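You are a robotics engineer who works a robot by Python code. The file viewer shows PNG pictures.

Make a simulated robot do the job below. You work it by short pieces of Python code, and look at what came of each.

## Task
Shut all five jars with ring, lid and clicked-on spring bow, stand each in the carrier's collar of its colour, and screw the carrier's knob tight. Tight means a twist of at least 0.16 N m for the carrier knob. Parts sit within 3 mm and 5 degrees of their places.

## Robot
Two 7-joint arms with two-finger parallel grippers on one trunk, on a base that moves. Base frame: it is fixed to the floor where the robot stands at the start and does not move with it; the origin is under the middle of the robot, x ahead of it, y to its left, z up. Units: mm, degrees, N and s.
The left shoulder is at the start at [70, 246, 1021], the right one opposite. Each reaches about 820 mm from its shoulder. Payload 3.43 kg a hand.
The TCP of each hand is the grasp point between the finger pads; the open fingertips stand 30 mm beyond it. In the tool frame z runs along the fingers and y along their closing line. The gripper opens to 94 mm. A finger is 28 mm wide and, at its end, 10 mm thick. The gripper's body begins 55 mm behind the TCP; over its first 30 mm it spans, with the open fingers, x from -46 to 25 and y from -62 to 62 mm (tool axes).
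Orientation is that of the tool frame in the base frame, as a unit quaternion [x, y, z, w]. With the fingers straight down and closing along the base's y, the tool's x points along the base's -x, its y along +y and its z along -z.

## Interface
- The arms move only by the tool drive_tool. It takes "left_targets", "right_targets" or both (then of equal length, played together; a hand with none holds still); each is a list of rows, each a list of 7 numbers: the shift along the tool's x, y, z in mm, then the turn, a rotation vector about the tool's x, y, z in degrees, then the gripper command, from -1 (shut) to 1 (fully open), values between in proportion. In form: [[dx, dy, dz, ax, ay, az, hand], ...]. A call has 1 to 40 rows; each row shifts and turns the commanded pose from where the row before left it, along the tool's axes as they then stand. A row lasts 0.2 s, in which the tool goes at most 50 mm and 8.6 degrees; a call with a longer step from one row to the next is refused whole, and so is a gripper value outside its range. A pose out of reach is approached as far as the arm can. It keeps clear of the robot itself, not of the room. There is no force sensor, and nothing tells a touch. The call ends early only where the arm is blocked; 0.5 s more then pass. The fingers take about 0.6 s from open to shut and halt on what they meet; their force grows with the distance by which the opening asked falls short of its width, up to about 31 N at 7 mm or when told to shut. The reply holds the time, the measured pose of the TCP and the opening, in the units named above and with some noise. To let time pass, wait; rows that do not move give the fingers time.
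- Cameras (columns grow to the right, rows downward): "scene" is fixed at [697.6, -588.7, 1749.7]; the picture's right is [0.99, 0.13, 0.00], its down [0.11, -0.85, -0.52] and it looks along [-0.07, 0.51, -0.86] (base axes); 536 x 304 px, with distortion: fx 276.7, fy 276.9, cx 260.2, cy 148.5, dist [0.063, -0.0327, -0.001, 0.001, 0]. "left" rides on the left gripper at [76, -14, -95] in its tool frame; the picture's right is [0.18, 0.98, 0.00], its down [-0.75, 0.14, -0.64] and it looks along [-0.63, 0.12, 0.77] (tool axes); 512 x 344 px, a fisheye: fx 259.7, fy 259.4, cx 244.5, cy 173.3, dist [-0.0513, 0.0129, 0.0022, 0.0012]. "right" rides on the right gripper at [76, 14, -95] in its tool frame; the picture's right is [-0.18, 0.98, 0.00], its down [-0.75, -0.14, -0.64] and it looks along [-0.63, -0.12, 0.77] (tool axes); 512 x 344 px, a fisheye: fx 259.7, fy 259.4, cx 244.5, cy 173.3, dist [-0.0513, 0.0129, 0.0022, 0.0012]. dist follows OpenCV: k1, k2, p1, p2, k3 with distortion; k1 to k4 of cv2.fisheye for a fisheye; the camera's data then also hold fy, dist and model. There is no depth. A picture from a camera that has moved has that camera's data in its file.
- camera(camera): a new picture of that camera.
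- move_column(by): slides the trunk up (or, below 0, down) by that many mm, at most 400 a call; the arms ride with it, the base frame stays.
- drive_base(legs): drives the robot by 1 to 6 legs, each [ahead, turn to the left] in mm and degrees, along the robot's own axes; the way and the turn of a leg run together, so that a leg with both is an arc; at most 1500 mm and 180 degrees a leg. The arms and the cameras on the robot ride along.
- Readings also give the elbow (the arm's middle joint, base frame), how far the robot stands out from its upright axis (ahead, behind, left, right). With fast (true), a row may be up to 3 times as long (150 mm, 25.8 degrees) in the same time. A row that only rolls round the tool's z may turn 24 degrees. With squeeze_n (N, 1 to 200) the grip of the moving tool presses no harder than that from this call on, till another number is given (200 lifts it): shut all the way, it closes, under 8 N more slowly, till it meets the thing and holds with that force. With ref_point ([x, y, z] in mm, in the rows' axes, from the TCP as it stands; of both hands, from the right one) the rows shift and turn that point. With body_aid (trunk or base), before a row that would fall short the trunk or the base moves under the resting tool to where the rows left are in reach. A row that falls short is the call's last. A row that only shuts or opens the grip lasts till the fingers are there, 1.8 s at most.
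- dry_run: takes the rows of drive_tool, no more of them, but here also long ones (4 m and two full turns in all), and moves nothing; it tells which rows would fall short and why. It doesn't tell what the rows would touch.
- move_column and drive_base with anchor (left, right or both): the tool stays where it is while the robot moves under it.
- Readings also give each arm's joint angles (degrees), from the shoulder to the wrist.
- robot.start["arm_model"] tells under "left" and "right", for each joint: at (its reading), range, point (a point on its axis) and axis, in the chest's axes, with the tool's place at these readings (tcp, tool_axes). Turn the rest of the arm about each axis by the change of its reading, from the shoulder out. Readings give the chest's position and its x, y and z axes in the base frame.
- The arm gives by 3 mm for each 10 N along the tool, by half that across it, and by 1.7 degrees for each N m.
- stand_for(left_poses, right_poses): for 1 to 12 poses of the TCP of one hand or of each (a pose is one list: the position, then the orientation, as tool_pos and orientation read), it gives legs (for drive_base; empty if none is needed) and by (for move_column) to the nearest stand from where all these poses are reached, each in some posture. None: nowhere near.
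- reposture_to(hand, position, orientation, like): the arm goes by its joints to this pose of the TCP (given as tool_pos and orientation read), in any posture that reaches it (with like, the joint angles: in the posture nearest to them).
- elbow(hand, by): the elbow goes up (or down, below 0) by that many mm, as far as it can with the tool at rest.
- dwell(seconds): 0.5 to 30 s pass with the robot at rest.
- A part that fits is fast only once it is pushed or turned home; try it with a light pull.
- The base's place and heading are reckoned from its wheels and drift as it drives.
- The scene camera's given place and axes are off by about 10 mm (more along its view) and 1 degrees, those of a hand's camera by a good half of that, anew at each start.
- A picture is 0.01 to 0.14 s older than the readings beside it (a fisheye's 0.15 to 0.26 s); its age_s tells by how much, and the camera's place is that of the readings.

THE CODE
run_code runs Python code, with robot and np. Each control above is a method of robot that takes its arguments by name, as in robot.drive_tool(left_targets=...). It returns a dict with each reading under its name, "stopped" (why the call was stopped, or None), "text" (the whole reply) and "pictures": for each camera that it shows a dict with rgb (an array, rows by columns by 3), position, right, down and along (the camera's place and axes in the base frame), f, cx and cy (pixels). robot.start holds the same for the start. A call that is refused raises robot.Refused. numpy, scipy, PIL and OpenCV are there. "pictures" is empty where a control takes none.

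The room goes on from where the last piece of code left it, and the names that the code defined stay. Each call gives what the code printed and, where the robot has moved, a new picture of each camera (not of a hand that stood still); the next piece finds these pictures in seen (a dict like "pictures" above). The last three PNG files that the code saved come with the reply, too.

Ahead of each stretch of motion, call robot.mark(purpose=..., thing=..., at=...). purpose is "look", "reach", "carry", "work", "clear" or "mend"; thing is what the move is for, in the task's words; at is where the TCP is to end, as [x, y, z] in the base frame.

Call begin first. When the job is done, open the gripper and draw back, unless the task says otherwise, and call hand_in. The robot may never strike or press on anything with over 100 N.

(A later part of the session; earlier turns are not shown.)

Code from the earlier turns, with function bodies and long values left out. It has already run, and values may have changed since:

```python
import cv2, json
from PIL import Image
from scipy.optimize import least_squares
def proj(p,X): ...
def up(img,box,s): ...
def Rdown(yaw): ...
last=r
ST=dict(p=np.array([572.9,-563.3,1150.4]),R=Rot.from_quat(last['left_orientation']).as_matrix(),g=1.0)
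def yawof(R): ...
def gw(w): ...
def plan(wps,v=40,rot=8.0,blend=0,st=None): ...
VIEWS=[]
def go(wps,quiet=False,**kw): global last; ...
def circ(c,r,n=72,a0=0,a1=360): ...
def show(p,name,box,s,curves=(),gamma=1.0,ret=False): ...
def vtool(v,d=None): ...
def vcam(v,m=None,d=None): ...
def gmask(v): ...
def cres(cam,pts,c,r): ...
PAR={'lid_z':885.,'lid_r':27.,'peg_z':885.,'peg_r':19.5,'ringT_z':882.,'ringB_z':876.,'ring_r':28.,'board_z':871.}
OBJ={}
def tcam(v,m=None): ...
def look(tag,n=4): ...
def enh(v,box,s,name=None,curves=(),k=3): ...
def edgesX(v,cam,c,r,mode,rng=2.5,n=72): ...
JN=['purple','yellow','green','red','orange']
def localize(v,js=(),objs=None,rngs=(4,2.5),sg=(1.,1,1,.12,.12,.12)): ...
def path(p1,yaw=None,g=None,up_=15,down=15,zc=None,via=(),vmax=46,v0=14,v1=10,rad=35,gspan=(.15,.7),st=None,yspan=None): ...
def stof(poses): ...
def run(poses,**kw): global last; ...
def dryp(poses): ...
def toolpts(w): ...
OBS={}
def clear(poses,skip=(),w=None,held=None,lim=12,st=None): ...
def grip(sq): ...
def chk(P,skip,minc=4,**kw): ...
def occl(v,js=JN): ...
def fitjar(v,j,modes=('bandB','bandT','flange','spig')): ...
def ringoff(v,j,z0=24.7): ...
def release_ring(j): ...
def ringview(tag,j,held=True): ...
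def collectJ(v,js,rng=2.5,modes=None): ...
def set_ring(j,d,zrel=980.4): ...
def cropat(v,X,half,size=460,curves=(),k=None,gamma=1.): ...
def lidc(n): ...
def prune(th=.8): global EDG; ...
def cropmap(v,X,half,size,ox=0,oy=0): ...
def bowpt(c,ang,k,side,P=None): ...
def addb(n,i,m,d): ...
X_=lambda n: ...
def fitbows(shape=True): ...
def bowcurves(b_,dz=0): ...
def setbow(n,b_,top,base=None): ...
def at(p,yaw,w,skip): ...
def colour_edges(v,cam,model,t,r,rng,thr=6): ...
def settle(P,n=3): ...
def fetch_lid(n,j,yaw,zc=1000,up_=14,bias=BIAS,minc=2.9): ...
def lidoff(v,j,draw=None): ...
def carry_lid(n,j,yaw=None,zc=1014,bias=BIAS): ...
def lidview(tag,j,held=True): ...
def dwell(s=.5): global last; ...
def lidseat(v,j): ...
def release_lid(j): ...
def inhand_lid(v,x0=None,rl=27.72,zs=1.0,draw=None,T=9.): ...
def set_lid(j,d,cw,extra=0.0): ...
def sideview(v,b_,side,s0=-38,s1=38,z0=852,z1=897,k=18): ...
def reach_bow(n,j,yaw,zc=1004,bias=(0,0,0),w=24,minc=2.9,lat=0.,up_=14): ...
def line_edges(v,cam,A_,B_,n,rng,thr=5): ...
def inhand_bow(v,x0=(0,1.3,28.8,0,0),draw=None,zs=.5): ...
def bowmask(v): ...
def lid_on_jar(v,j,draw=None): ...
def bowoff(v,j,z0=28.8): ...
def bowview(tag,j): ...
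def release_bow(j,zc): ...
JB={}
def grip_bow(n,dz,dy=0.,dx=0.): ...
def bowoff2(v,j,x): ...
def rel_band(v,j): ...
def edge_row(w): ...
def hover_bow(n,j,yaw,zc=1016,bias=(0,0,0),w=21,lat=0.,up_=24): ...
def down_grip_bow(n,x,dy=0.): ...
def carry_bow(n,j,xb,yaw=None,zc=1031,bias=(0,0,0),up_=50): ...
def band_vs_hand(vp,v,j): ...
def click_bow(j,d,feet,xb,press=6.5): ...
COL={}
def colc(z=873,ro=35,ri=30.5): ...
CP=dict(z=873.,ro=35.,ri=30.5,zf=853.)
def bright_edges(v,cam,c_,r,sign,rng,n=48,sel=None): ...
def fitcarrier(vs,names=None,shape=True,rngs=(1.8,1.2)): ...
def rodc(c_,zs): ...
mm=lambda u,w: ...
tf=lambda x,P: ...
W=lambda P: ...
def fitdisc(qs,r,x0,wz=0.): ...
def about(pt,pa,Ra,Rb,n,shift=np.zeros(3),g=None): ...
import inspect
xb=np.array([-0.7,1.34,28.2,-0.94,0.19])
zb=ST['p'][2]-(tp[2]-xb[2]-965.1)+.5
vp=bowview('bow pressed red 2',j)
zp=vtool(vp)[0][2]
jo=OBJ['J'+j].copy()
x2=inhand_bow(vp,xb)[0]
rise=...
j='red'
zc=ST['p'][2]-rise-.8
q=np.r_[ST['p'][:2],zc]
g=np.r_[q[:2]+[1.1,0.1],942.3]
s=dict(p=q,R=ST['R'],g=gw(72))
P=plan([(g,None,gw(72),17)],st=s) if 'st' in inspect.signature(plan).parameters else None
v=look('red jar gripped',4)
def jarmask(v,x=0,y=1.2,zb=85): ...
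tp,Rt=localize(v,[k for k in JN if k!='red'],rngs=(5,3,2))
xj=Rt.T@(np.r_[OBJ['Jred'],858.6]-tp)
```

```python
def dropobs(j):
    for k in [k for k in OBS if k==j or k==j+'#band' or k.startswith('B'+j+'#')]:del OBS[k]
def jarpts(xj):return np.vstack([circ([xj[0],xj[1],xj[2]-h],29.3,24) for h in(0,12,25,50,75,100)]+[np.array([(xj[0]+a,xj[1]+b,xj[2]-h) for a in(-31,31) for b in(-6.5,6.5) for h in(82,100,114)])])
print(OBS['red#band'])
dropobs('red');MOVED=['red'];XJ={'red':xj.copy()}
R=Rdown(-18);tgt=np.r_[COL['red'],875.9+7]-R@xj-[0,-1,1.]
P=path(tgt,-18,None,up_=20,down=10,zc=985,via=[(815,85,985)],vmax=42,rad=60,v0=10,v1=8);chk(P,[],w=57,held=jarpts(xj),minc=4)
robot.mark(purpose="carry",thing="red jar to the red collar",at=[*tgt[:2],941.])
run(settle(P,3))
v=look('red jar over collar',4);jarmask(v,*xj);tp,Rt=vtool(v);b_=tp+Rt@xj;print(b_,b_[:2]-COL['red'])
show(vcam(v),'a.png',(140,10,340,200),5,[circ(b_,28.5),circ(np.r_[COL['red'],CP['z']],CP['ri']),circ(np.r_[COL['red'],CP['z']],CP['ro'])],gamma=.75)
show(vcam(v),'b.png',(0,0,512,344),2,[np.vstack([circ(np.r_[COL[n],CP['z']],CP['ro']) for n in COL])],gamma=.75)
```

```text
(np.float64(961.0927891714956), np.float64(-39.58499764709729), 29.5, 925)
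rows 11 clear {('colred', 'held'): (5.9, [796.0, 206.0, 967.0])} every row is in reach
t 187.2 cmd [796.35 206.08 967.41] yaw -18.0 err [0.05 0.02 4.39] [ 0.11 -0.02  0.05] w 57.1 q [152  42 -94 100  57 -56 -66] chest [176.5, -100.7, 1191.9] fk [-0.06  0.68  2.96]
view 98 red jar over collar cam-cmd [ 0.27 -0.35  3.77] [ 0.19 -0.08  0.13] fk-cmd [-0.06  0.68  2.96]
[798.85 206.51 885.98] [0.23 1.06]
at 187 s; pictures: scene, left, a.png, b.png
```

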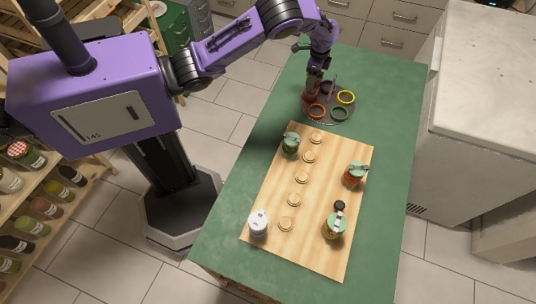

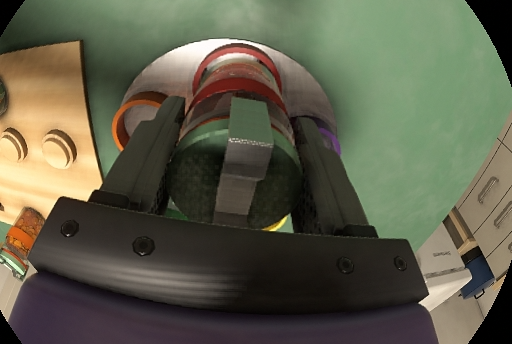

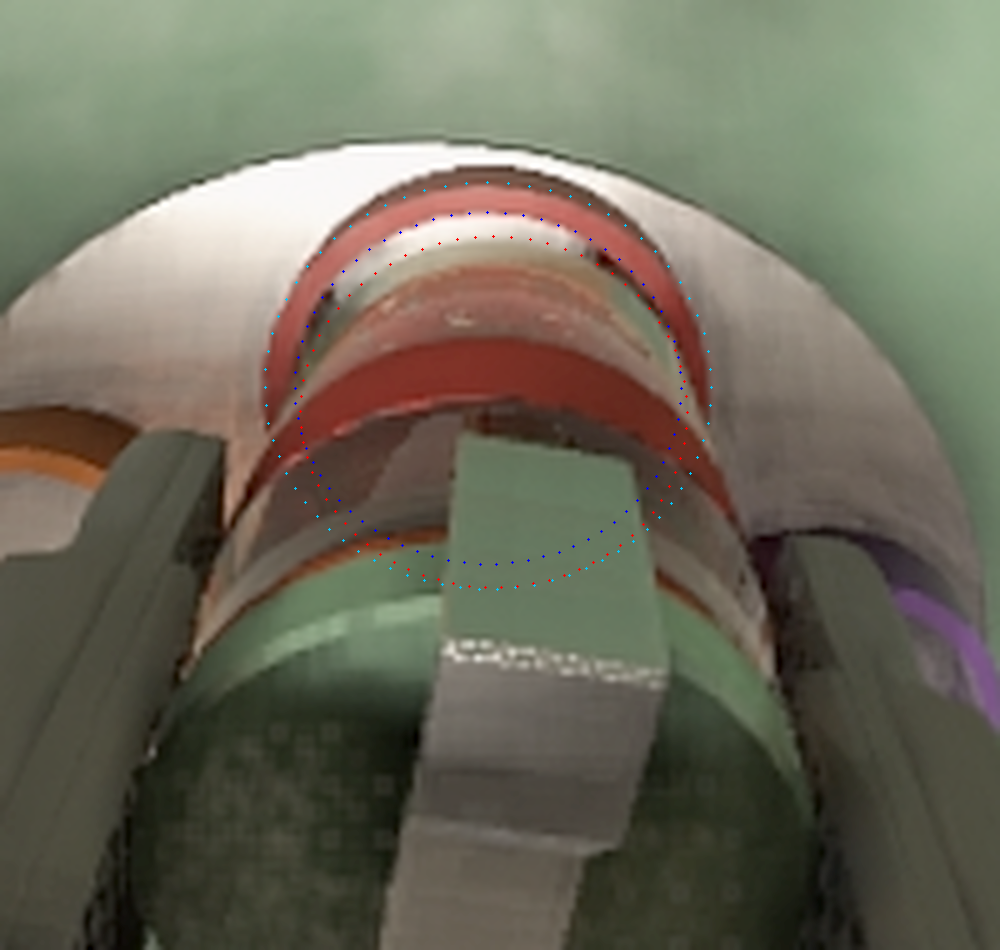

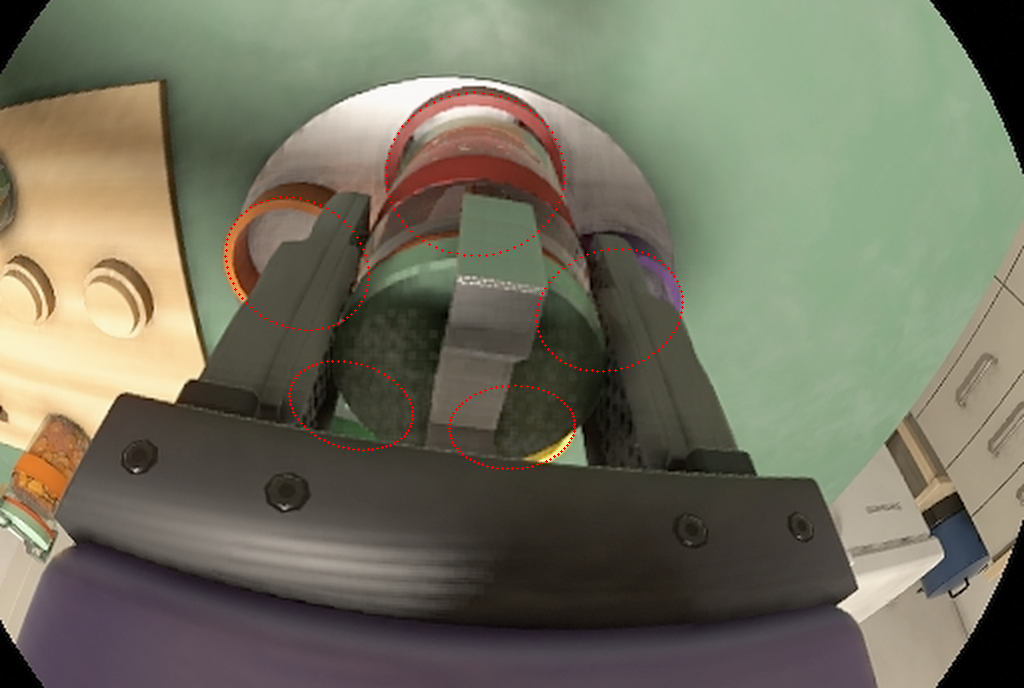

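```python
def inhand_jar(v,x0):
    w={k:v[k] for k in v if k not in('gm','mask','F')};cam=tcam(v);x=np.array(x0,float);hb=PAR['bandB_z']-858.6
    # work in a flipped frame (z up) so that the band finder can be used
    F=np.diag([-1.,1,-1]);c2=dict(cam)
    for k in('position','right','down','along'):c2[k]=F@np.array(cam[k])
    c2['position']=c2['position']+[0,0,858.6+x[2]];xy=np.array([-x[0],x[1]])
    for rng in(3,2):
        e=edgesX(w,c2,np.r_[xy,PAR['bandB_z']],PAR['band_r'],'bandB',rng)
        g=least_squares(lambda a:cres(c2,e,np.r_[a,PAR['bandB_z']],PAR['band_r']),xy,loss='cauchy',f_scale=.5);xy=g.x
    return np.array([-xy[0],xy[1],x[2]]),len(e)
def loc_col(v,j,others=True):
    gm=gmask(v)
    for rng in(3,1.8):
        cam=vcam(v);O=[]
        for n in COL:
            if n!=j and (not others or n in PLACED):continue
            c_=np.r_[COL[n],CP['z']];a0=np.arctan2(*(cam['position']-c_)[1::-1])
            mk=(lambda c_:lambda t,r:np.c_[c_[0]+r*np.cos(t),c_[1]+r*np.sin(t),c_[2]+0*t])(c_)
            for k,lim in(('ro',95),('ri',70)):
                t=a0+np.radians(np.linspace(-lim,lim,36));o=colour_edges(v,cam,mk,t,CP[k],min(rng,2.2),thr=8)
                if not len(o):continue
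                q=o[:,1:3].round().astype(int);o=o[~gm[q[:,1],q[:,0]]]
                if len(o)>3:O.append((mk(o[:,0],CP[k]),o,1. if n==j else .4,n,k))
        fr=lambda d:np.concatenate([np.sum((proj(vcam(v,None,d),X)-o[:,1:3])*o[:,3:5],1)*w/.5 for X,o,w,n,k in O]+[d/[1.5,1.5,.8,.1,.1,.1]])
        g=least_squares(fr,v.get('d',np.zeros(6)),loss='cauchy',f_scale=1.);v['d']=g.x
    cam=vcam(v);tp,Rt=vtool(v)
    print('tool',tp,'tool-cmd',tp-v['cmd'][0],[(n,k,len(o),np.median(np.sum((proj(cam,X)-o[:,1:3])*o[:,3:5],1)).round(2)) for X,o,w,n,k in O]);return tp,Rt
def jar_off(v,j):
    x,n=inhand_jar(v,XJ[j]);print('in hand',x,n,'was',XJ[j]);jarmask(v,*x);tp,Rt=loc_col(v,j);b_=tp+Rt@x;d=COL[j]-b_[:2];print('base',b_,'correction',d)
    show(vcam(v),'a.png',(170,20,310,130),7,[circ(b_,28.5),circ(np.r_[COL[j],CP['z']],CP['ri']),circ(np.r_[COL[j],CP['z']],CP['ro'])],gamma=.75);return d,b_
PLACED=[]
d,b_=jar_off(VIEWS[98],'red')
show(vcam(v),'b.png',(170,20,310,130),7,gamma=.75)
```

```text
in hand [-2.15  1.21 85.51] 25 was [-2.04  1.05 85.51]
tool [796.29 206.44 971.39] tool-cmd [-0.06  0.37  3.98] [('red', 'ro', 29, np.float64(0.1)), ('red', 'ri', 25, np.float64(-0.1)), ('orange', 'ro', 11, np.float64(0.01))]
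base [798.78 207.17 885.88] correction [-0.16 -1.72]
at 187 s; pictures: a.png, b.png
```

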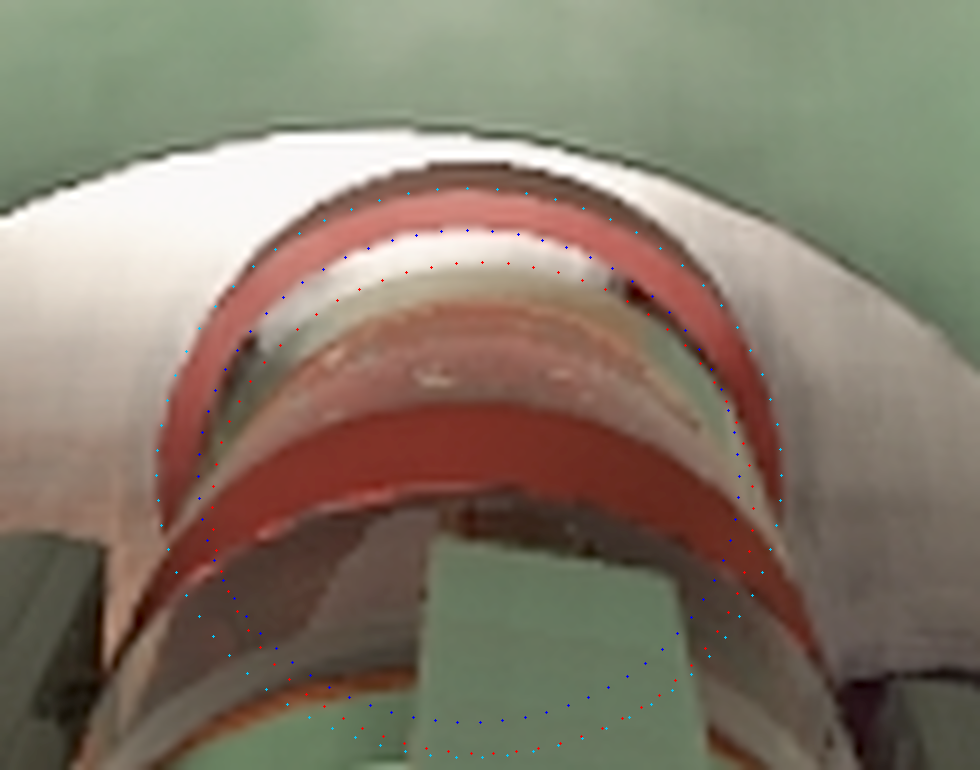

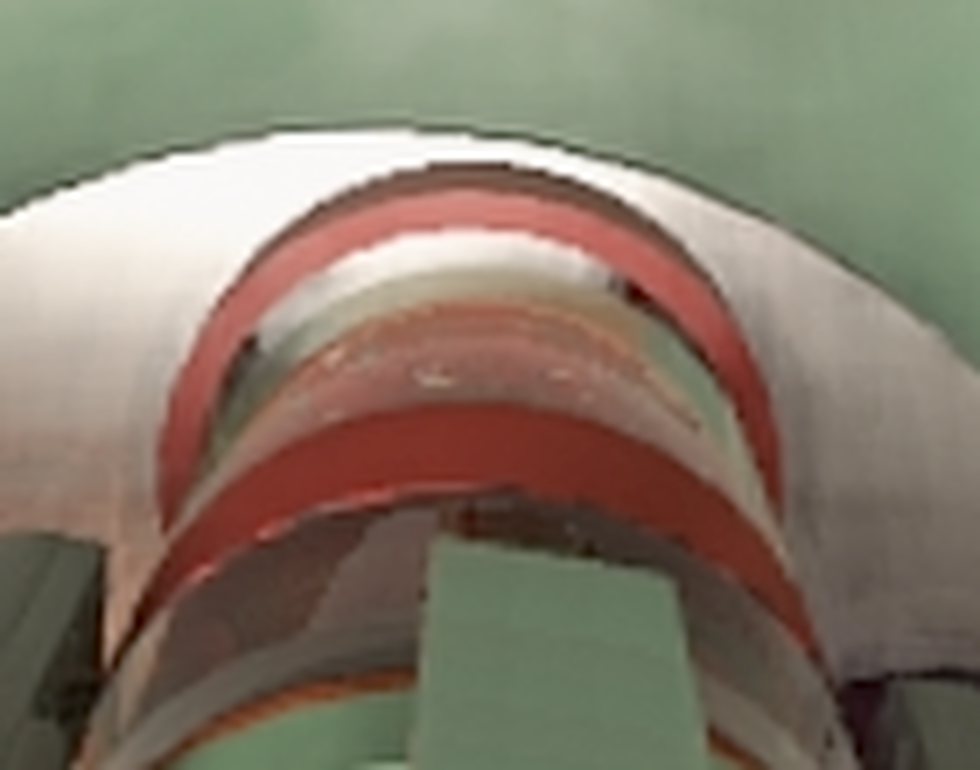

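```python
def seat_jar(j,d,b_):
    z0=ST['p'][2]-b_[2];xy=ST['p'][:2]+d
    robot.mark(purpose="carry",thing="%s jar into the %s collar"%(j,j),at=[xy[0],xy[1],z0+855.7])
    q=np.r_[xy,z0+870];go([(np.r_[xy,z0+880],None,None),(q,None,None,3.4),(q,None,None),(q,None,None)])
    v=look('%s jar entering'%j,3);d2,b2=jar_off(v,j)
    if b2[2]>873:print('on the rim');return None
    z0=ST['p'][2]-b2[2];q=np.r_[xy+np.clip(d2,-1,1)*.7,z0+855.7-1.2];go([(q+[0,0,4],None,None,6),(q,None,None,2),(q,None,None),(q,None,None)])
    v=look('%s jar down'%j,3);return jar_off(v,j)
res=seat_jar('red',d*[1,.88],b_)
```

```text
t 189.0 cmd [796.18 204.56 951.53] err [0.92 0.94 2.67] rot [ 0.23 -0.04  0.05] w 57.1 q [152  44 -92 100  57 -54 -67] cz 1191.9
view 99 red jar entering cam-cmd [0.35 0.42 2.27] [ 0.21 -0.03  0.15] fk-cmd [-0.1  -0.11  2.25]
in hand [-2.1   1.22 85.51] 25 was [-2.04  1.05 85.51]
tool [796.28 204.59 954.29] tool-cmd [0.1  0.03 2.75] [('red', 'ro', 30, np.float64(0.05)), ('orange', 'ro', 6, np.float64(-0.16))]
base [798.7  205.43 868.78] correction [-0.09  0.02]
t 190.5 cmd [796.12 204.58 937.25] err [0.68 0.82 3.75] rot [ 0.32 -0.17  0.05] w 57.1 q [152  45 -91 100  57 -52 -68] cz 1192.0
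view 100 red jar down cam-cmd [-0.29 -1.33  4.62] [ 0.15 -0.15  0.2 ] fk-cmd [ 0.53 -0.35  4.16]
in hand [-2.17  1.18 85.51] 25 was [-2.04  1.05 85.51]
tool [796.6  205.32 941.69] tool-cmd [0.47 0.74 4.44] [('red', 'ro', 25, np.float64(0.05)), ('orange', 'ro', 4, np.float64(-0.24))]
base [799.26 206.15 856.19] correction [-0.65 -0.7 ]
at 191 s; pictures: scene, left, a.png
```

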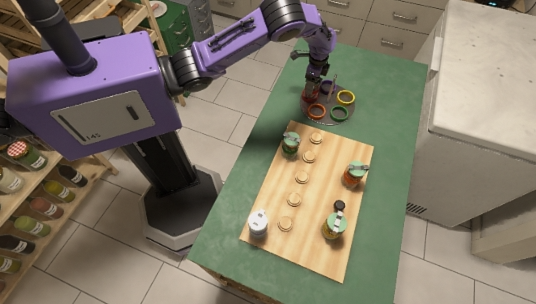

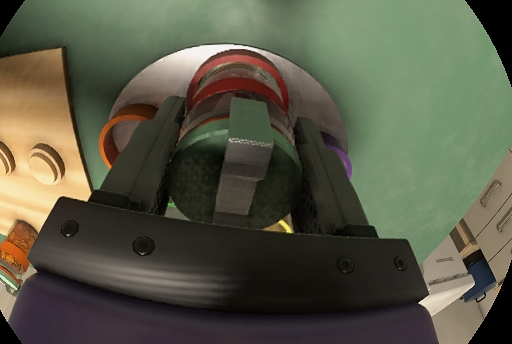

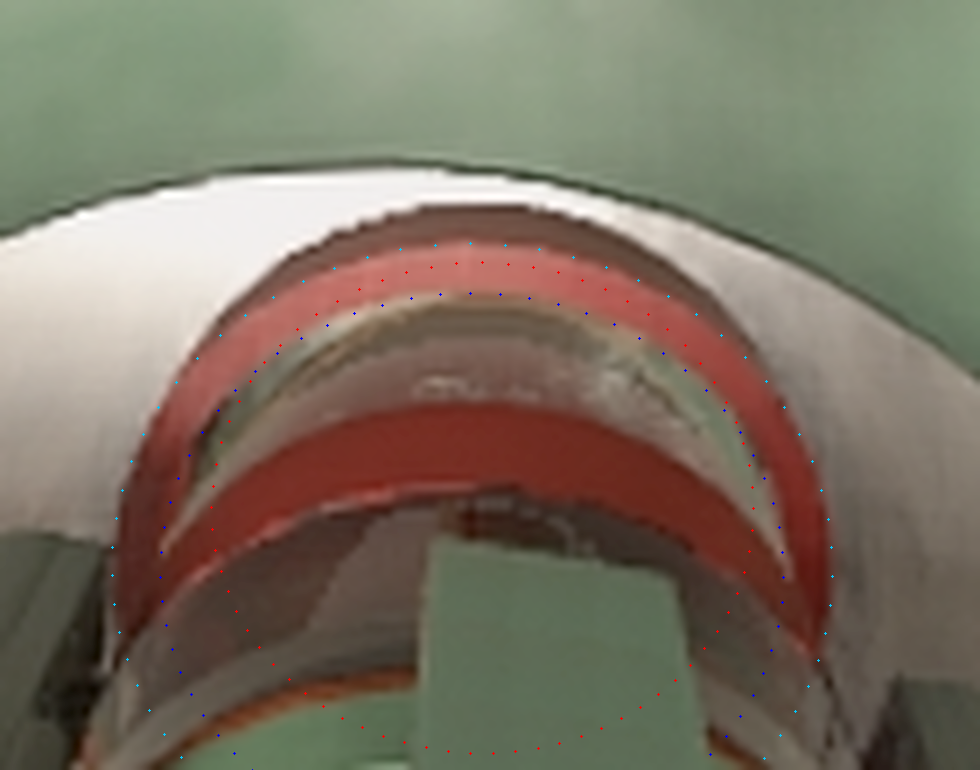

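```python
def setjar(j,xy,yaw,dz=-2.9):
    dropobs(j);OBS[j]=(*xy,28.6,962.5+dz);OBS[j+'#band']=(*xy,29.5,925+dz);setbow('B'+j,np.r_[xy,yaw],973+dz)
setjar('red',COL['red'],-18);PLACED=['red']
GR={}
for j in('purple','yellow','green','orange'):
    v=[w for w in VIEWS if w['tag']=='shut '+j][-1];tp,Rt=vtool(v);e=tp-v['cmd'][0];y=yawof(v['cmd'][1]);R=Rdown(y)
    g=np.r_[OBJ['J'+j],944.]-R@[-.5,1.2,0]-e*[1,1,0]-[0,0,1.7];GR[j]=(g,y);print(j,'err',e,'grasp',g,round(y,1),JB[j],at(g,y,72,[]),at(g,y,72,[j]))
PY={'purple':-90,'yellow':-72,'green':36,'orange':-36}
for j in PY:
    for y in range(PY[j]-30,PY[j]+31,10):
        print(j,y,at(np.r_[COL[j],941],y,68,['col'+j]),end=' | ')
    print()
    setjar(j+'_',COL[j],PY[j])
for j in PY:dropobs(j+'_')
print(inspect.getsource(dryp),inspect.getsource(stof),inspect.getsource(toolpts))
print([ (r['range']) for r in robot.start['arm_model']['left']['joints']] if 'joints' in robot.start['arm_model']['left'] else robot.start['arm_model']['left'])
```

```text
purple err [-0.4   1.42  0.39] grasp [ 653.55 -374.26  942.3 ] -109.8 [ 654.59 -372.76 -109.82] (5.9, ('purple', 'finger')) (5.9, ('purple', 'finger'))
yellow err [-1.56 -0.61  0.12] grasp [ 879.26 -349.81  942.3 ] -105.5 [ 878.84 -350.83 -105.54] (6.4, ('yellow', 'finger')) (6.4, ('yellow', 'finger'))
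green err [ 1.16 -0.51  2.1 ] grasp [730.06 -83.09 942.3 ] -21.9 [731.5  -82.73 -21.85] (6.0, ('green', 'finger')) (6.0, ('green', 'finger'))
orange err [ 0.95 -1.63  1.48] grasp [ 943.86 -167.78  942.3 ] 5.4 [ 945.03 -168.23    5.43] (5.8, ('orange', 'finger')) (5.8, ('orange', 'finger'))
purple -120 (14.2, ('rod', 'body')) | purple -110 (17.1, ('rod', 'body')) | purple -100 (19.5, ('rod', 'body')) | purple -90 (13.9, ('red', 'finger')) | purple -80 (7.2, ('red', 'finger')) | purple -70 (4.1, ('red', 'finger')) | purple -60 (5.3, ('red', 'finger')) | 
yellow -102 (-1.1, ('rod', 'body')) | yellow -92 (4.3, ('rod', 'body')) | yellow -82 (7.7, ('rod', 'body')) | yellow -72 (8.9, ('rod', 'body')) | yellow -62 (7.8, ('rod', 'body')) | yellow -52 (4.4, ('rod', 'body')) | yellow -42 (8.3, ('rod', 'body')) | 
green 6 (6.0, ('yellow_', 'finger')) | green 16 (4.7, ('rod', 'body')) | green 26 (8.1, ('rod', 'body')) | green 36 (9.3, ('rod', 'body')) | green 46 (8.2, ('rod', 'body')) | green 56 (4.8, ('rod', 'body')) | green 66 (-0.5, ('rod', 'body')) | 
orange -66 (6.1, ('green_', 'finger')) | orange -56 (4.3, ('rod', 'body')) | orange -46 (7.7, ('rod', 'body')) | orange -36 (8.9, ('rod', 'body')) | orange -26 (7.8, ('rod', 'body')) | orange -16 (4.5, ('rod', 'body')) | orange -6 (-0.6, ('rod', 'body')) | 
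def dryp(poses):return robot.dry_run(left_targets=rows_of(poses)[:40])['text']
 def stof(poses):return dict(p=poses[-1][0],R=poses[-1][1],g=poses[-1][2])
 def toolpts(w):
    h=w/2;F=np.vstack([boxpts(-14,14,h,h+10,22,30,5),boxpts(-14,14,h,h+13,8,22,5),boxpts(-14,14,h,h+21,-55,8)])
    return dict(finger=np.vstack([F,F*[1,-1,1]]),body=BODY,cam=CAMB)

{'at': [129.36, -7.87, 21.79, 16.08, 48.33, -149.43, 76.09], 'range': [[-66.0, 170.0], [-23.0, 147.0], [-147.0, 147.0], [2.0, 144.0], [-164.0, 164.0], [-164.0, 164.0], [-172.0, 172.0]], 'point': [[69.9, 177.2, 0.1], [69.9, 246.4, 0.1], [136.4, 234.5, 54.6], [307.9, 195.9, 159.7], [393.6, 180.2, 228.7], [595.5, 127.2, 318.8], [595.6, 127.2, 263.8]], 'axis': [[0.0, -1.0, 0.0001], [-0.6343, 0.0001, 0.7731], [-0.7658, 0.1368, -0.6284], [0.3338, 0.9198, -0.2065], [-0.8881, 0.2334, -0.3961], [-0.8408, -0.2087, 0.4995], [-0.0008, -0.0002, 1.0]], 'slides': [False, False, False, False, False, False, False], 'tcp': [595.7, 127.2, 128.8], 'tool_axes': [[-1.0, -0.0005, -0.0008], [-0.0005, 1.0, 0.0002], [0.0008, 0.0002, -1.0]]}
at 191 s; pictures: none, as the robot has not moved
```

```python
def let_go(j,w=68):
    robot.mark(purpose="clear",thing="%s jar in its collar"%j,at=(ST['p']+[0,0,75]).tolist())
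    go([(ST['p'].copy(),None,gw(w))])
def to_jar(j,via=(),zc=1025,rad=45):
    g,y=GR[j];P=path(g,y,gw(73),up_=62,down=64,zc=zc,via=via,vmax=47,v0=16,v1=9,rad=rad,gspan=(.25,.6));chk(P,[],minc=4)
    robot.mark(purpose="reach",thing="%s jar"%j,at=g.tolist());run(settle(P,3))
    v=look('at %s jar'%j,4);jarmask(v);occl(v,[k for k in JN if k not in MOVED]);tp,Rt=localize(v,[k for k in JN if k!=j and k not in MOVED],rngs=(5,3,2))
    v['mask']=False;v.pop('gm');fitjar(v,j,('bandB',));xj=Rt.T@(np.r_[OBJ['J'+j],858.6]-tp);print('jar in tool',xj)
    show(vcam(v),'a.png',(120,10,360,220),4,[circ(np.r_[OBJ['J'+j],858.6],28.5),circ(np.r_[OBJ['J'+j],907.1],29.3)],gamma=.75);return xj
s=dict(ST);s['g']=gw(68);g,y=GR['purple'];P=path(g,y,gw(73),up_=62,down=64,zc=1025,vmax=47,v0=16,v1=9,rad=45,gspan=(.25,.6),st=s);print(len(P),clear(P,[],st=s))
let_go('red');xj=to_jar('purple')
```

```text
18 {('red', 'finger'): (2.9, [796.0, 205.0, 949.0]), ('Bred', 'finger'): (11.5, [792.0, 187.0, 1010.0]), ('purple', 'finger'): (6.4, [654.0, -374.0, 949.0])}
t 191.3 cmd [796.12 204.58 937.25] err [0.88 0.72 3.55] rot [ 0.32 -0.17  0.05] w 68.2 q [152  45 -91  99  57 -52 -68] cz 1192.0
rows 18 clear {('red', 'finger'): (2.9, [796.0, 205.0, 949.0]), ('Bred', 'finger'): (11.5, [792.0, 187.0, 1010.0]), ('purple', 'finger'): (6.4, [654.0, -374.0, 949.0])} every row is in reach
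Traceback (most recent call last):
  File "code109", line 11, in <module>
    let_go('red');xj=to_jar('purple')
                     ~~~~~~^^^^^^^^^^
  File "code109", line 5, in to_jar
    g,y=GR[j];P=path(g,y,gw(73),up_=62,down=64,zc=zc,via=via,vmax=47,v0=16,v1=9,rad=rad,gspan=(.25,.6));chk(P,[],minc=4)
                                                                                                        ~~~^^^^^^^^^^^^^
  File "code36", line 7, in chk
    assert d=='every row is in reach' and all(v[0]>=minc for v in c_.values())
           ^^^^^^^^^^^^^^^^^^^^^^^^^^^^^^^^^^^^^^^^^^^^^^^^^^^^^^^^^^^^^^^^^^^
AssertionError
at 191 s; pictures: scene, left
```

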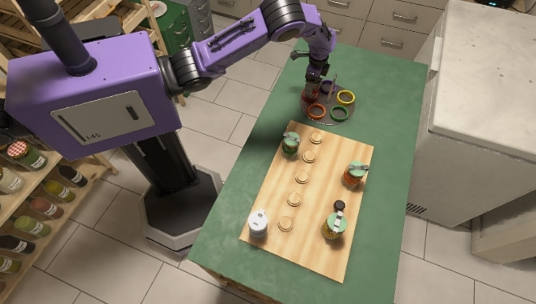

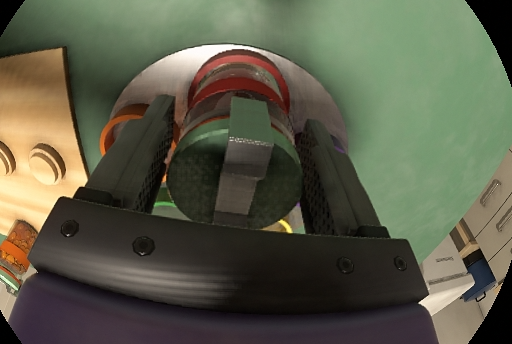

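```python
def to_jar(j,via=(),zc=1028,rad=45):
    g,y=GR[j];P=path(g,y,gw(73),up_=85,down=80,zc=zc,via=via,vmax=47,v0=16,v1=9,rad=rad,gspan=(.25,.6));chk(P,[],minc=2.5)
    robot.mark(purpose="reach",thing="%s jar"%j,at=g.tolist());run(settle(P,3))
    v=look('at %s jar'%j,4);jarmask(v);occl(v,[k for k in JN if k not in MOVED]);tp,Rt=localize(v,[k for k in JN if k!=j and k not in MOVED],rngs=(5,3,2))
    v['mask']=False;v.pop('gm');fitjar(v,j,('bandB',));xj=Rt.T@(np.r_[OBJ['J'+j],858.6]-tp);print('jar in tool',xj)
    show(vcam(v),'a.png',(120,10,360,220),4,[circ(np.r_[OBJ['J'+j],858.6],28.5),circ(np.r_[OBJ['J'+j],907.1],29.3)],gamma=.75);return xj
xj=to_jar('purple')
```

```text
rows 18 clear {('red', 'finger'): (2.9, [796.0, 205.0, 949.0]), ('purple', 'finger'): (6.4, [654.0, -374.0, 949.0])} every row is in reach
t 195.7 cmd [ 653.55 -374.26  942.3 ] yaw -109.8 err [-0.75 -1.24  3.3 ] [ 0.29 -0.22 -0.13] w 73.2 q [141 -10 -12 111  38 -40 -65] chest [176.0, -101.7, 1191.3] fk [-1.11 -0.31  1.69]
view 101 at purple jar cam-cmd [-1.79  0.18  3.34] [ 0.23 -0.23 -0.08] fk-cmd [-1.11 -0.31  1.69]
loc at purple jar tool [ 651.51 -373.54  946.09] tool-cmd [-2.05  0.73  3.79] n 67 med 0.25
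jar purple [ 654.18 -374.19] [('bandB_z', 25, np.float64(0.01))]
jar in tool [ 0.16  3.51 87.46]
at 196 s; pictures: scene, left, a.png
```

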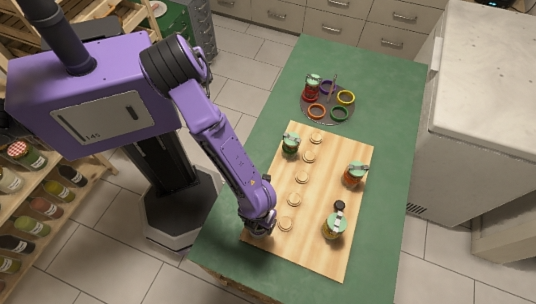

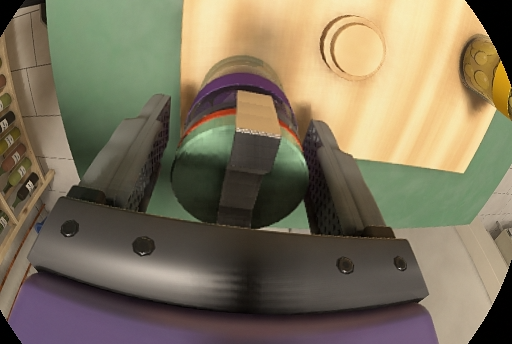

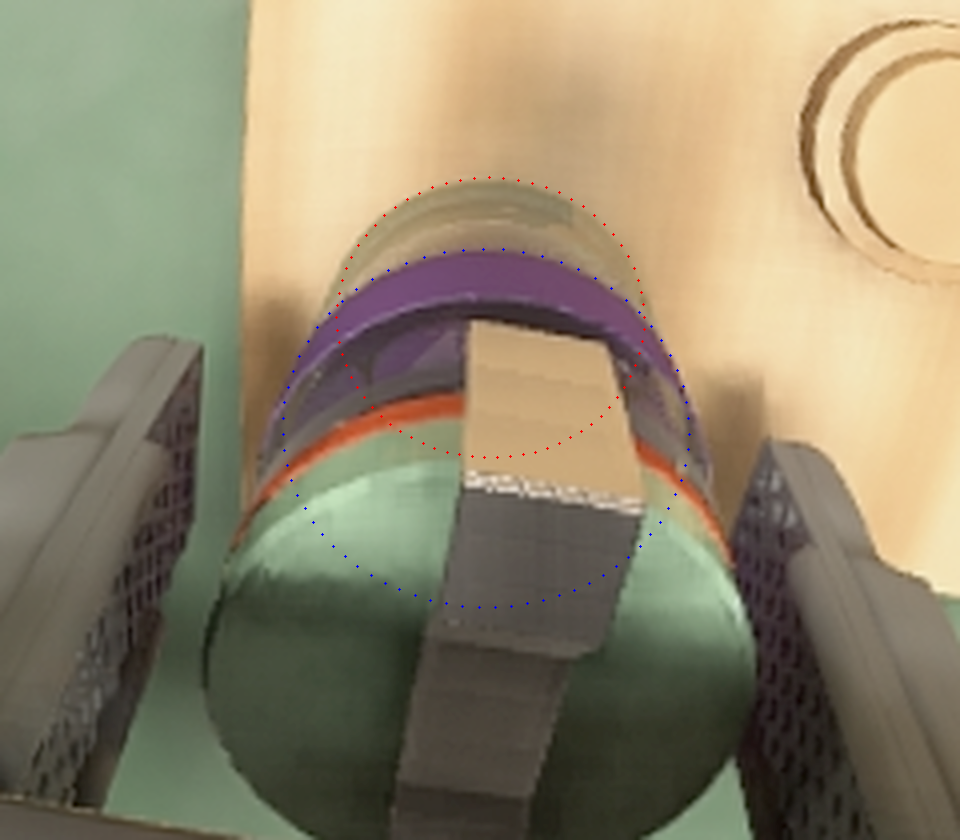

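```python
def take_jar(j,xj):
    dl=np.array([0,xj[1]-1.2,xj[2]-85.5]);dl[0]=xj[0]+.7 if abs(xj[0]+.7)>2 else 0
    if abs(dl[1])>.7:q=ST['p']+ST['R']@dl;go([(q,None,None)])
    grip(200);assert 54<last['left_grip_width']<60
    v=look('%s jar gripped'%j,3);jarmask(v);occl(v,[k for k in JN if k not in MOVED]);tp,Rt=localize(v,[k for k in JN if k!=j and k not in MOVED],rngs=(5,3,2))
    x,n=inhand_jar(v,[xj[0],1.2,tp[2]-858.6]);print('in hand',x,n);XJ[j]=x;dropobs(j);MOVED.append(j);return x
def carry_jar(j,yaw,via,zc,e=(0,0,2.),up_=110,down=95,minc=4,dry=False,rad=60):
    xj=XJ[j];R=Rdown(yaw);tgt=np.r_[COL[j],875.9+8]-R@xj-e
    P=path(tgt,yaw,None,up_=up_,down=down,zc=zc,via=via,vmax=45,rad=rad,v0=10,v1=8);chk(P,[],w=57,held=jarpts(xj),minc=minc)
    if dry:return
    robot.mark(purpose="carry",thing="%s jar to the %s collar"%(j,j),at=[*tgt[:2],941.]);run(settle(P,3))
    v=look('%s jar over collar'%j,4);return jar_off(v,j)
take_jar('purple',xj)
d,b_=carry_jar('purple',-100,[(808,200,1080)],1080,up_=60,down=100)
```

```text
t 197.0 cmd [ 655.73 -375.05  940.34] err [-0.43 -0.65  1.06] rot [ 0.29 -0.22 -0.13] w 73.2 q [140 -10 -12 110  37 -40 -65] cz 1191.3
t 198.0 cmd [ 655.73 -375.05  940.34] yaw -109.8 err [-0.23 -0.75  0.96] [ 0.29 -0.22 -0.13] w 56.5 q [140 -10 -13 110  37 -40 -65] chest [176.0, -101.9, 1191.3] fk [ 0.66 -0.79  0.96]
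view 102 purple jar gripped cam-cmd [-1.01 -1.31  0.89] [ 0.31 -0.25 -0.06] fk-cmd [ 0.66 -0.79  0.96]
loc purple jar gripped tool [ 655.29 -374.37  943.48] tool-cmd [-0.44  0.68  3.14] n 67 med 0.23
in hand [-0.45  1.3  84.88] 24
rows 23 clear {('colpurple', 'held'): (5.9, [869.0, 259.0, 967.0])} every row is in reach
t 204.2 cmd [869.42 259.02 966.78] yaw -100.0 err [ 1.18 -0.92  2.02] [-0.01 -0.16  0.02] w 56.5 q [ 153   56  -96   73   57  -69 -136] chest [177.0, -100.8, 1191.5] fk [ 1.18 -0.13  2.74]
view 103 purple jar over collar cam-cmd [ 0.28 -0.2   2.8 ] [ 0.01 -0.08  0.1 ] fk-cmd [ 1.18 -0.13  2.74]
in hand [-0.69  1.28 84.88] 24 was [-0.45  1.3  84.88]
tool [868.92 260.19 969.34] tool-cmd [-0.5   1.17  2.56] [('yellow', 'ro', 15, np.float64(-0.06)), ('yellow', 'ri', 13, np.float64(-0.29)), ('purple', 'ro', 18, np.float64(-0.04)), ('purple', 'ri', 7, np.float64(0.11))]
base [870.25 259.28 884.46] correction [ 0.38 -0.93]
at 204 s; pictures: scene, left, a.png
```

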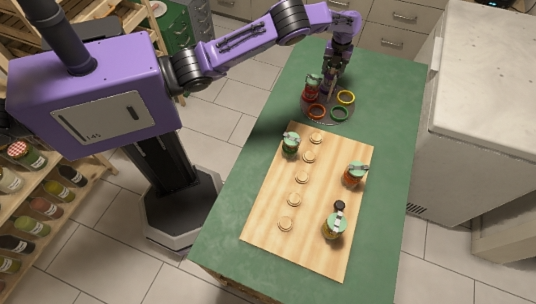

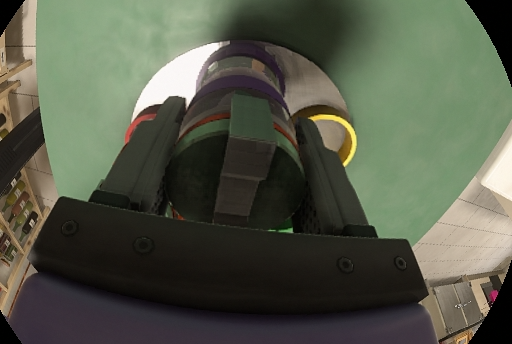

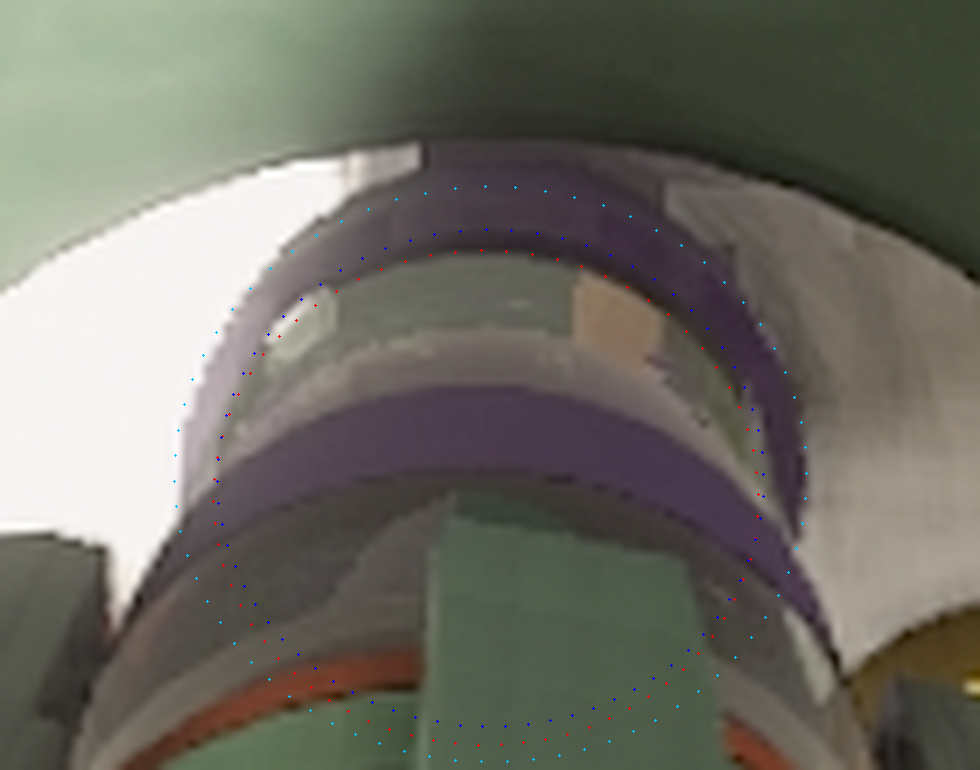

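```python
v=VIEWS[103];j='purple'
enh(v,(170,20,310,130),7,'a.png',[circ(b_,28.5),circ(np.r_[COL[j],CP['z']],CP['ri']),circ(np.r_[COL[j],CP['z']],CP['ro']),circ(np.r_[COL[j],855.7],CP['ro'])],k=4)
enh(v,(100,20,380,200),4,'b.png',[circ(np.r_[COL[n],CP['z']],CP[k]) for n in('red','yellow') for k in('ro','ri')],k=2)
```

```text
at 204 s; pictures: a.png, b.png
```

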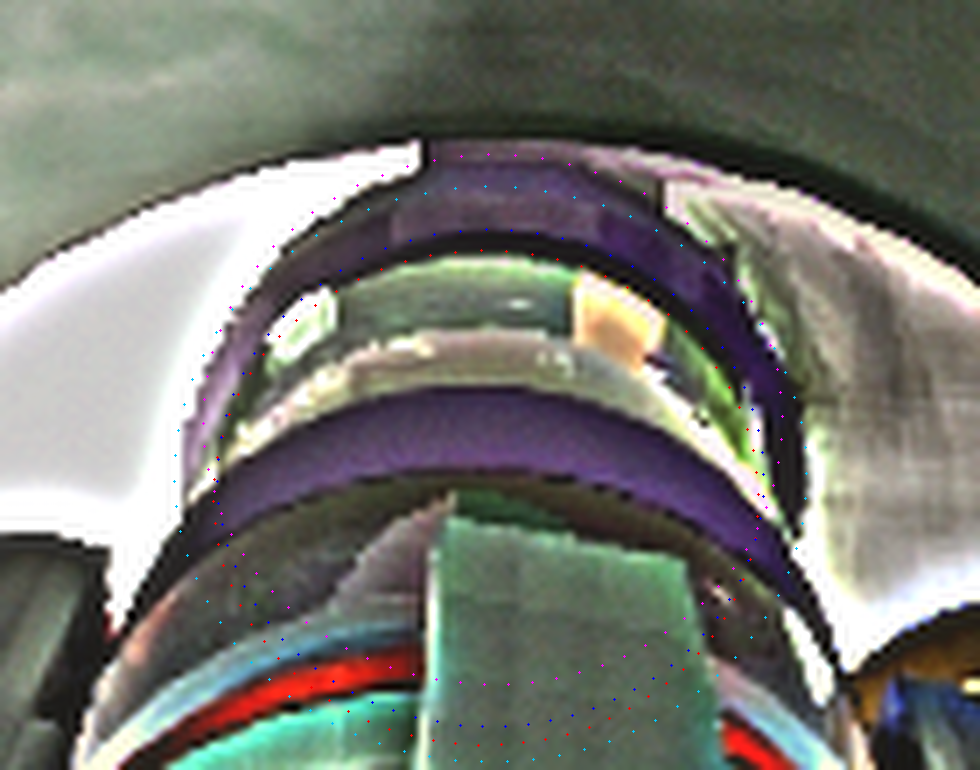

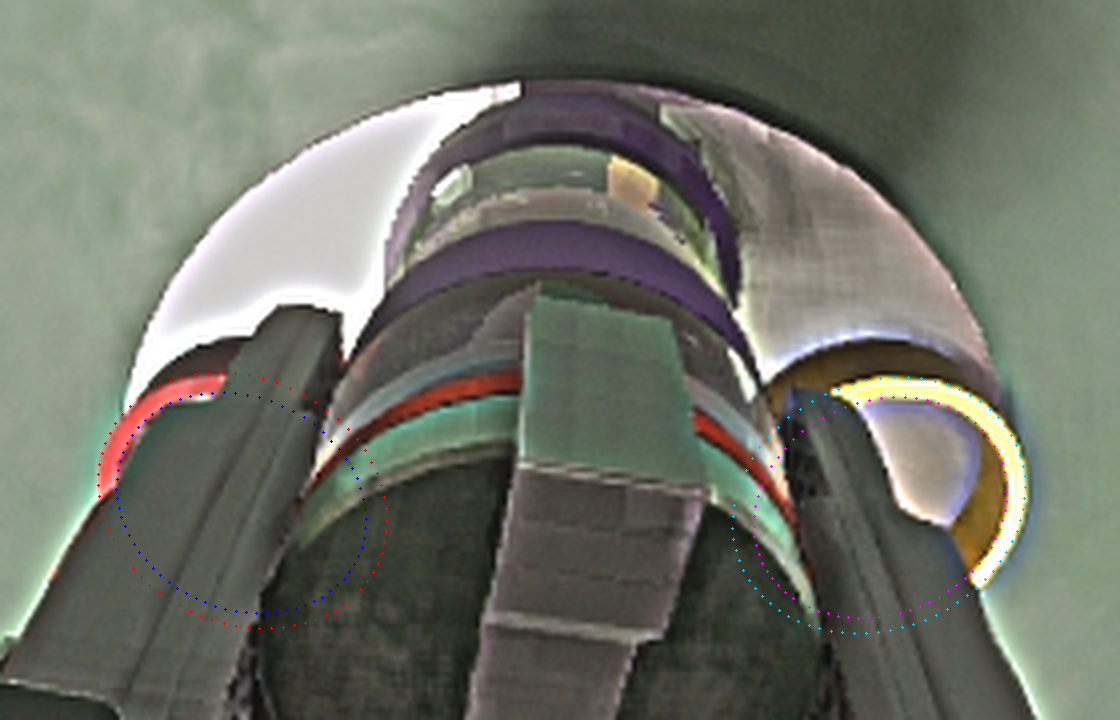

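```python
res=seat_jar('purple',np.array([.5,-1.05]),b_)
```

```text
t 205.4 cmd [869.92 257.97 952.32] err [ 1.48 -0.57  4.08] rot [-0.01 -0.16  0.02] w 56.5 q [ 152   58  -94   73   57  -67 -136] cz 1191.5
view 104 purple jar entering cam-cmd [-0.54 -1.11  3.7 ] [-0.02 -0.13  0.09] fk-cmd [ 0.77 -0.24  4.11]
in hand [-0.65  1.26 84.88] 24 was [-0.45  1.3  84.88]
tool [869.21 257.14 954.63] tool-cmd [-0.71 -0.83  2.3 ] [('yellow', 'ro', 15, np.float64(0.3)), ('yellow', 'ri', 12, np.float64(-0.02)), ('purple', 'ro', 16, np.float64(-0.02)), ('purple', 'ri', 8, np.float64(-0.51))]
base [870.54 256.26 869.74] correction [0.09 2.08]
t 206.9 cmd [869.99 258.67 937.08] err [ 1.41 -1.27  2.22] rot [-0.09 -0.07  0.02] w 56.5 q [ 152   60  -93   72   56  -66 -136] cz 1191.5
view 105 purple jar down cam-cmd [-0.16 -0.95  3.66] [-0.11 -0.07 -0.02] fk-cmd [0.55 0.46 3.36]
in hand [-0.65  1.33 84.88] 24 was [-0.45  1.3  84.88]
tool [869.14 258.29 939.78] tool-cmd [-0.85 -0.38  2.7 ] [('yellow', 'ro', 14, np.float64(0.21)), ('yellow', 'ri', 10, np.float64(-0.08)), ('purple', 'ro', 12, np.float64(-0.2))]
base [870.43 257.28 854.89] correction [0.19 1.06]
at 207 s; pictures: scene, left, a.png
```

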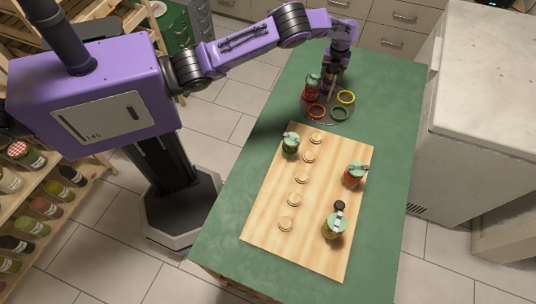

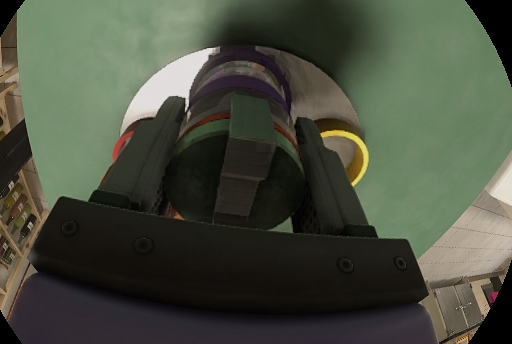

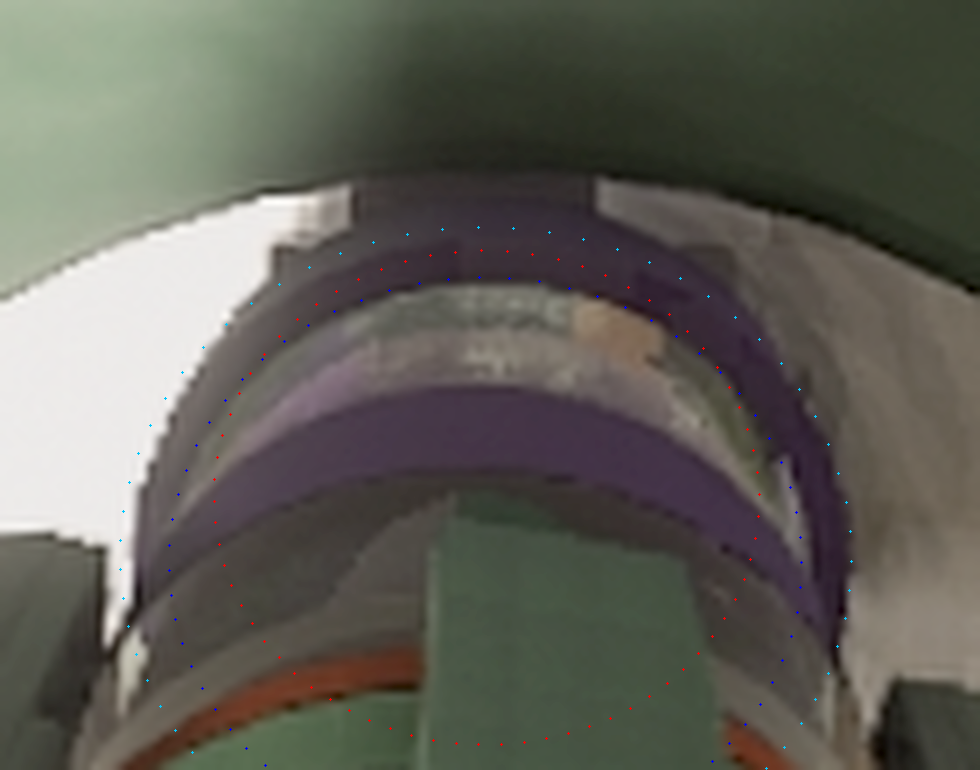

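```python
setjar('purple',COL['purple'],-100);PLACED.append('purple')
let_go('purple')
g,y=GR['yellow'];GR['yellow']=(g+[.3,0,-1.],y)
def to_jar(j,via=(),zc=1028,rad=45,up_=85):
    g,y=GR[j];P=path(g,y,gw(73),up_=up_,down=80,zc=zc,via=via,vmax=47,v0=16,v1=9,rad=rad,gspan=(.3,.65));chk(P,[],minc=2.5)
    c_=clear(P,[]);assert all(v[0]>8 for k,v in c_.items() if k[0]=='rod' and v[1][2]>960),c_
    robot.mark(purpose="reach",thing="%s jar"%j,at=g.tolist());run(settle(P,3))
    v=look('at %s jar'%j,4);jarmask(v);occl(v,[k for k in JN if k not in MOVED]);tp,Rt=localize(v,[k for k in JN if k!=j and k not in MOVED],rngs=(5,3,2))
    v['mask']=False;v.pop('gm');fitjar(v,j,('bandB',));xj=Rt.T@(np.r_[OBJ['J'+j],858.6]-tp);print('jar in tool',xj)
    show(vcam(v),'a.png',(120,10,360,220),4,[circ(np.r_[OBJ['J'+j],858.6],28.5),circ(np.r_[OBJ['J'+j],907.1],29.3)],gamma=.75);return xj
xj=to_jar('yellow',via=[(872,120,1066)],zc=1066,up_=100)
```

```text
t 208.8 cmd [869.99 258.67 937.08] err [ 1.31 -0.27  4.02] rot [-0.09 -0.07  0.02] w 67.9 q [ 150   60  -92   71   58  -67 -137] cz 1191.1
rows 20 clear {('purple', 'finger'): (3.9, [870.0, 259.0, 948.0]), ('yellow', 'finger'): (6.6, [880.0, -350.0, 956.0])} every row is in reach
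t 213.5 cmd [ 879.56 -349.81  941.3 ] yaw -105.5 err [-0.86  0.11  2.5 ] [ 0.23 -0.11 -0.14] w 72.0 q [111   1 -47  68  70 -73 -75] chest [175.6, -102.2, 1190.9] fk [-0.81 -1.1   2.51]
view 106 at yellow jar cam-cmd [-1.4  -0.84  1.67] [ 0.03  0.06 -0.13] fk-cmd [-0.81 -1.1   2.51]
loc at yellow jar tool [ 877.78 -349.49  943.35] tool-cmd [-1.78  0.32  2.05] n 66 med 0.19
jar yellow [ 878.85 -351.23] [('bandB_z', 24, np.float64(-0.03))]
jar in tool [-1.71  1.5  84.75]
at 214 s; pictures: scene, left, a.png
```

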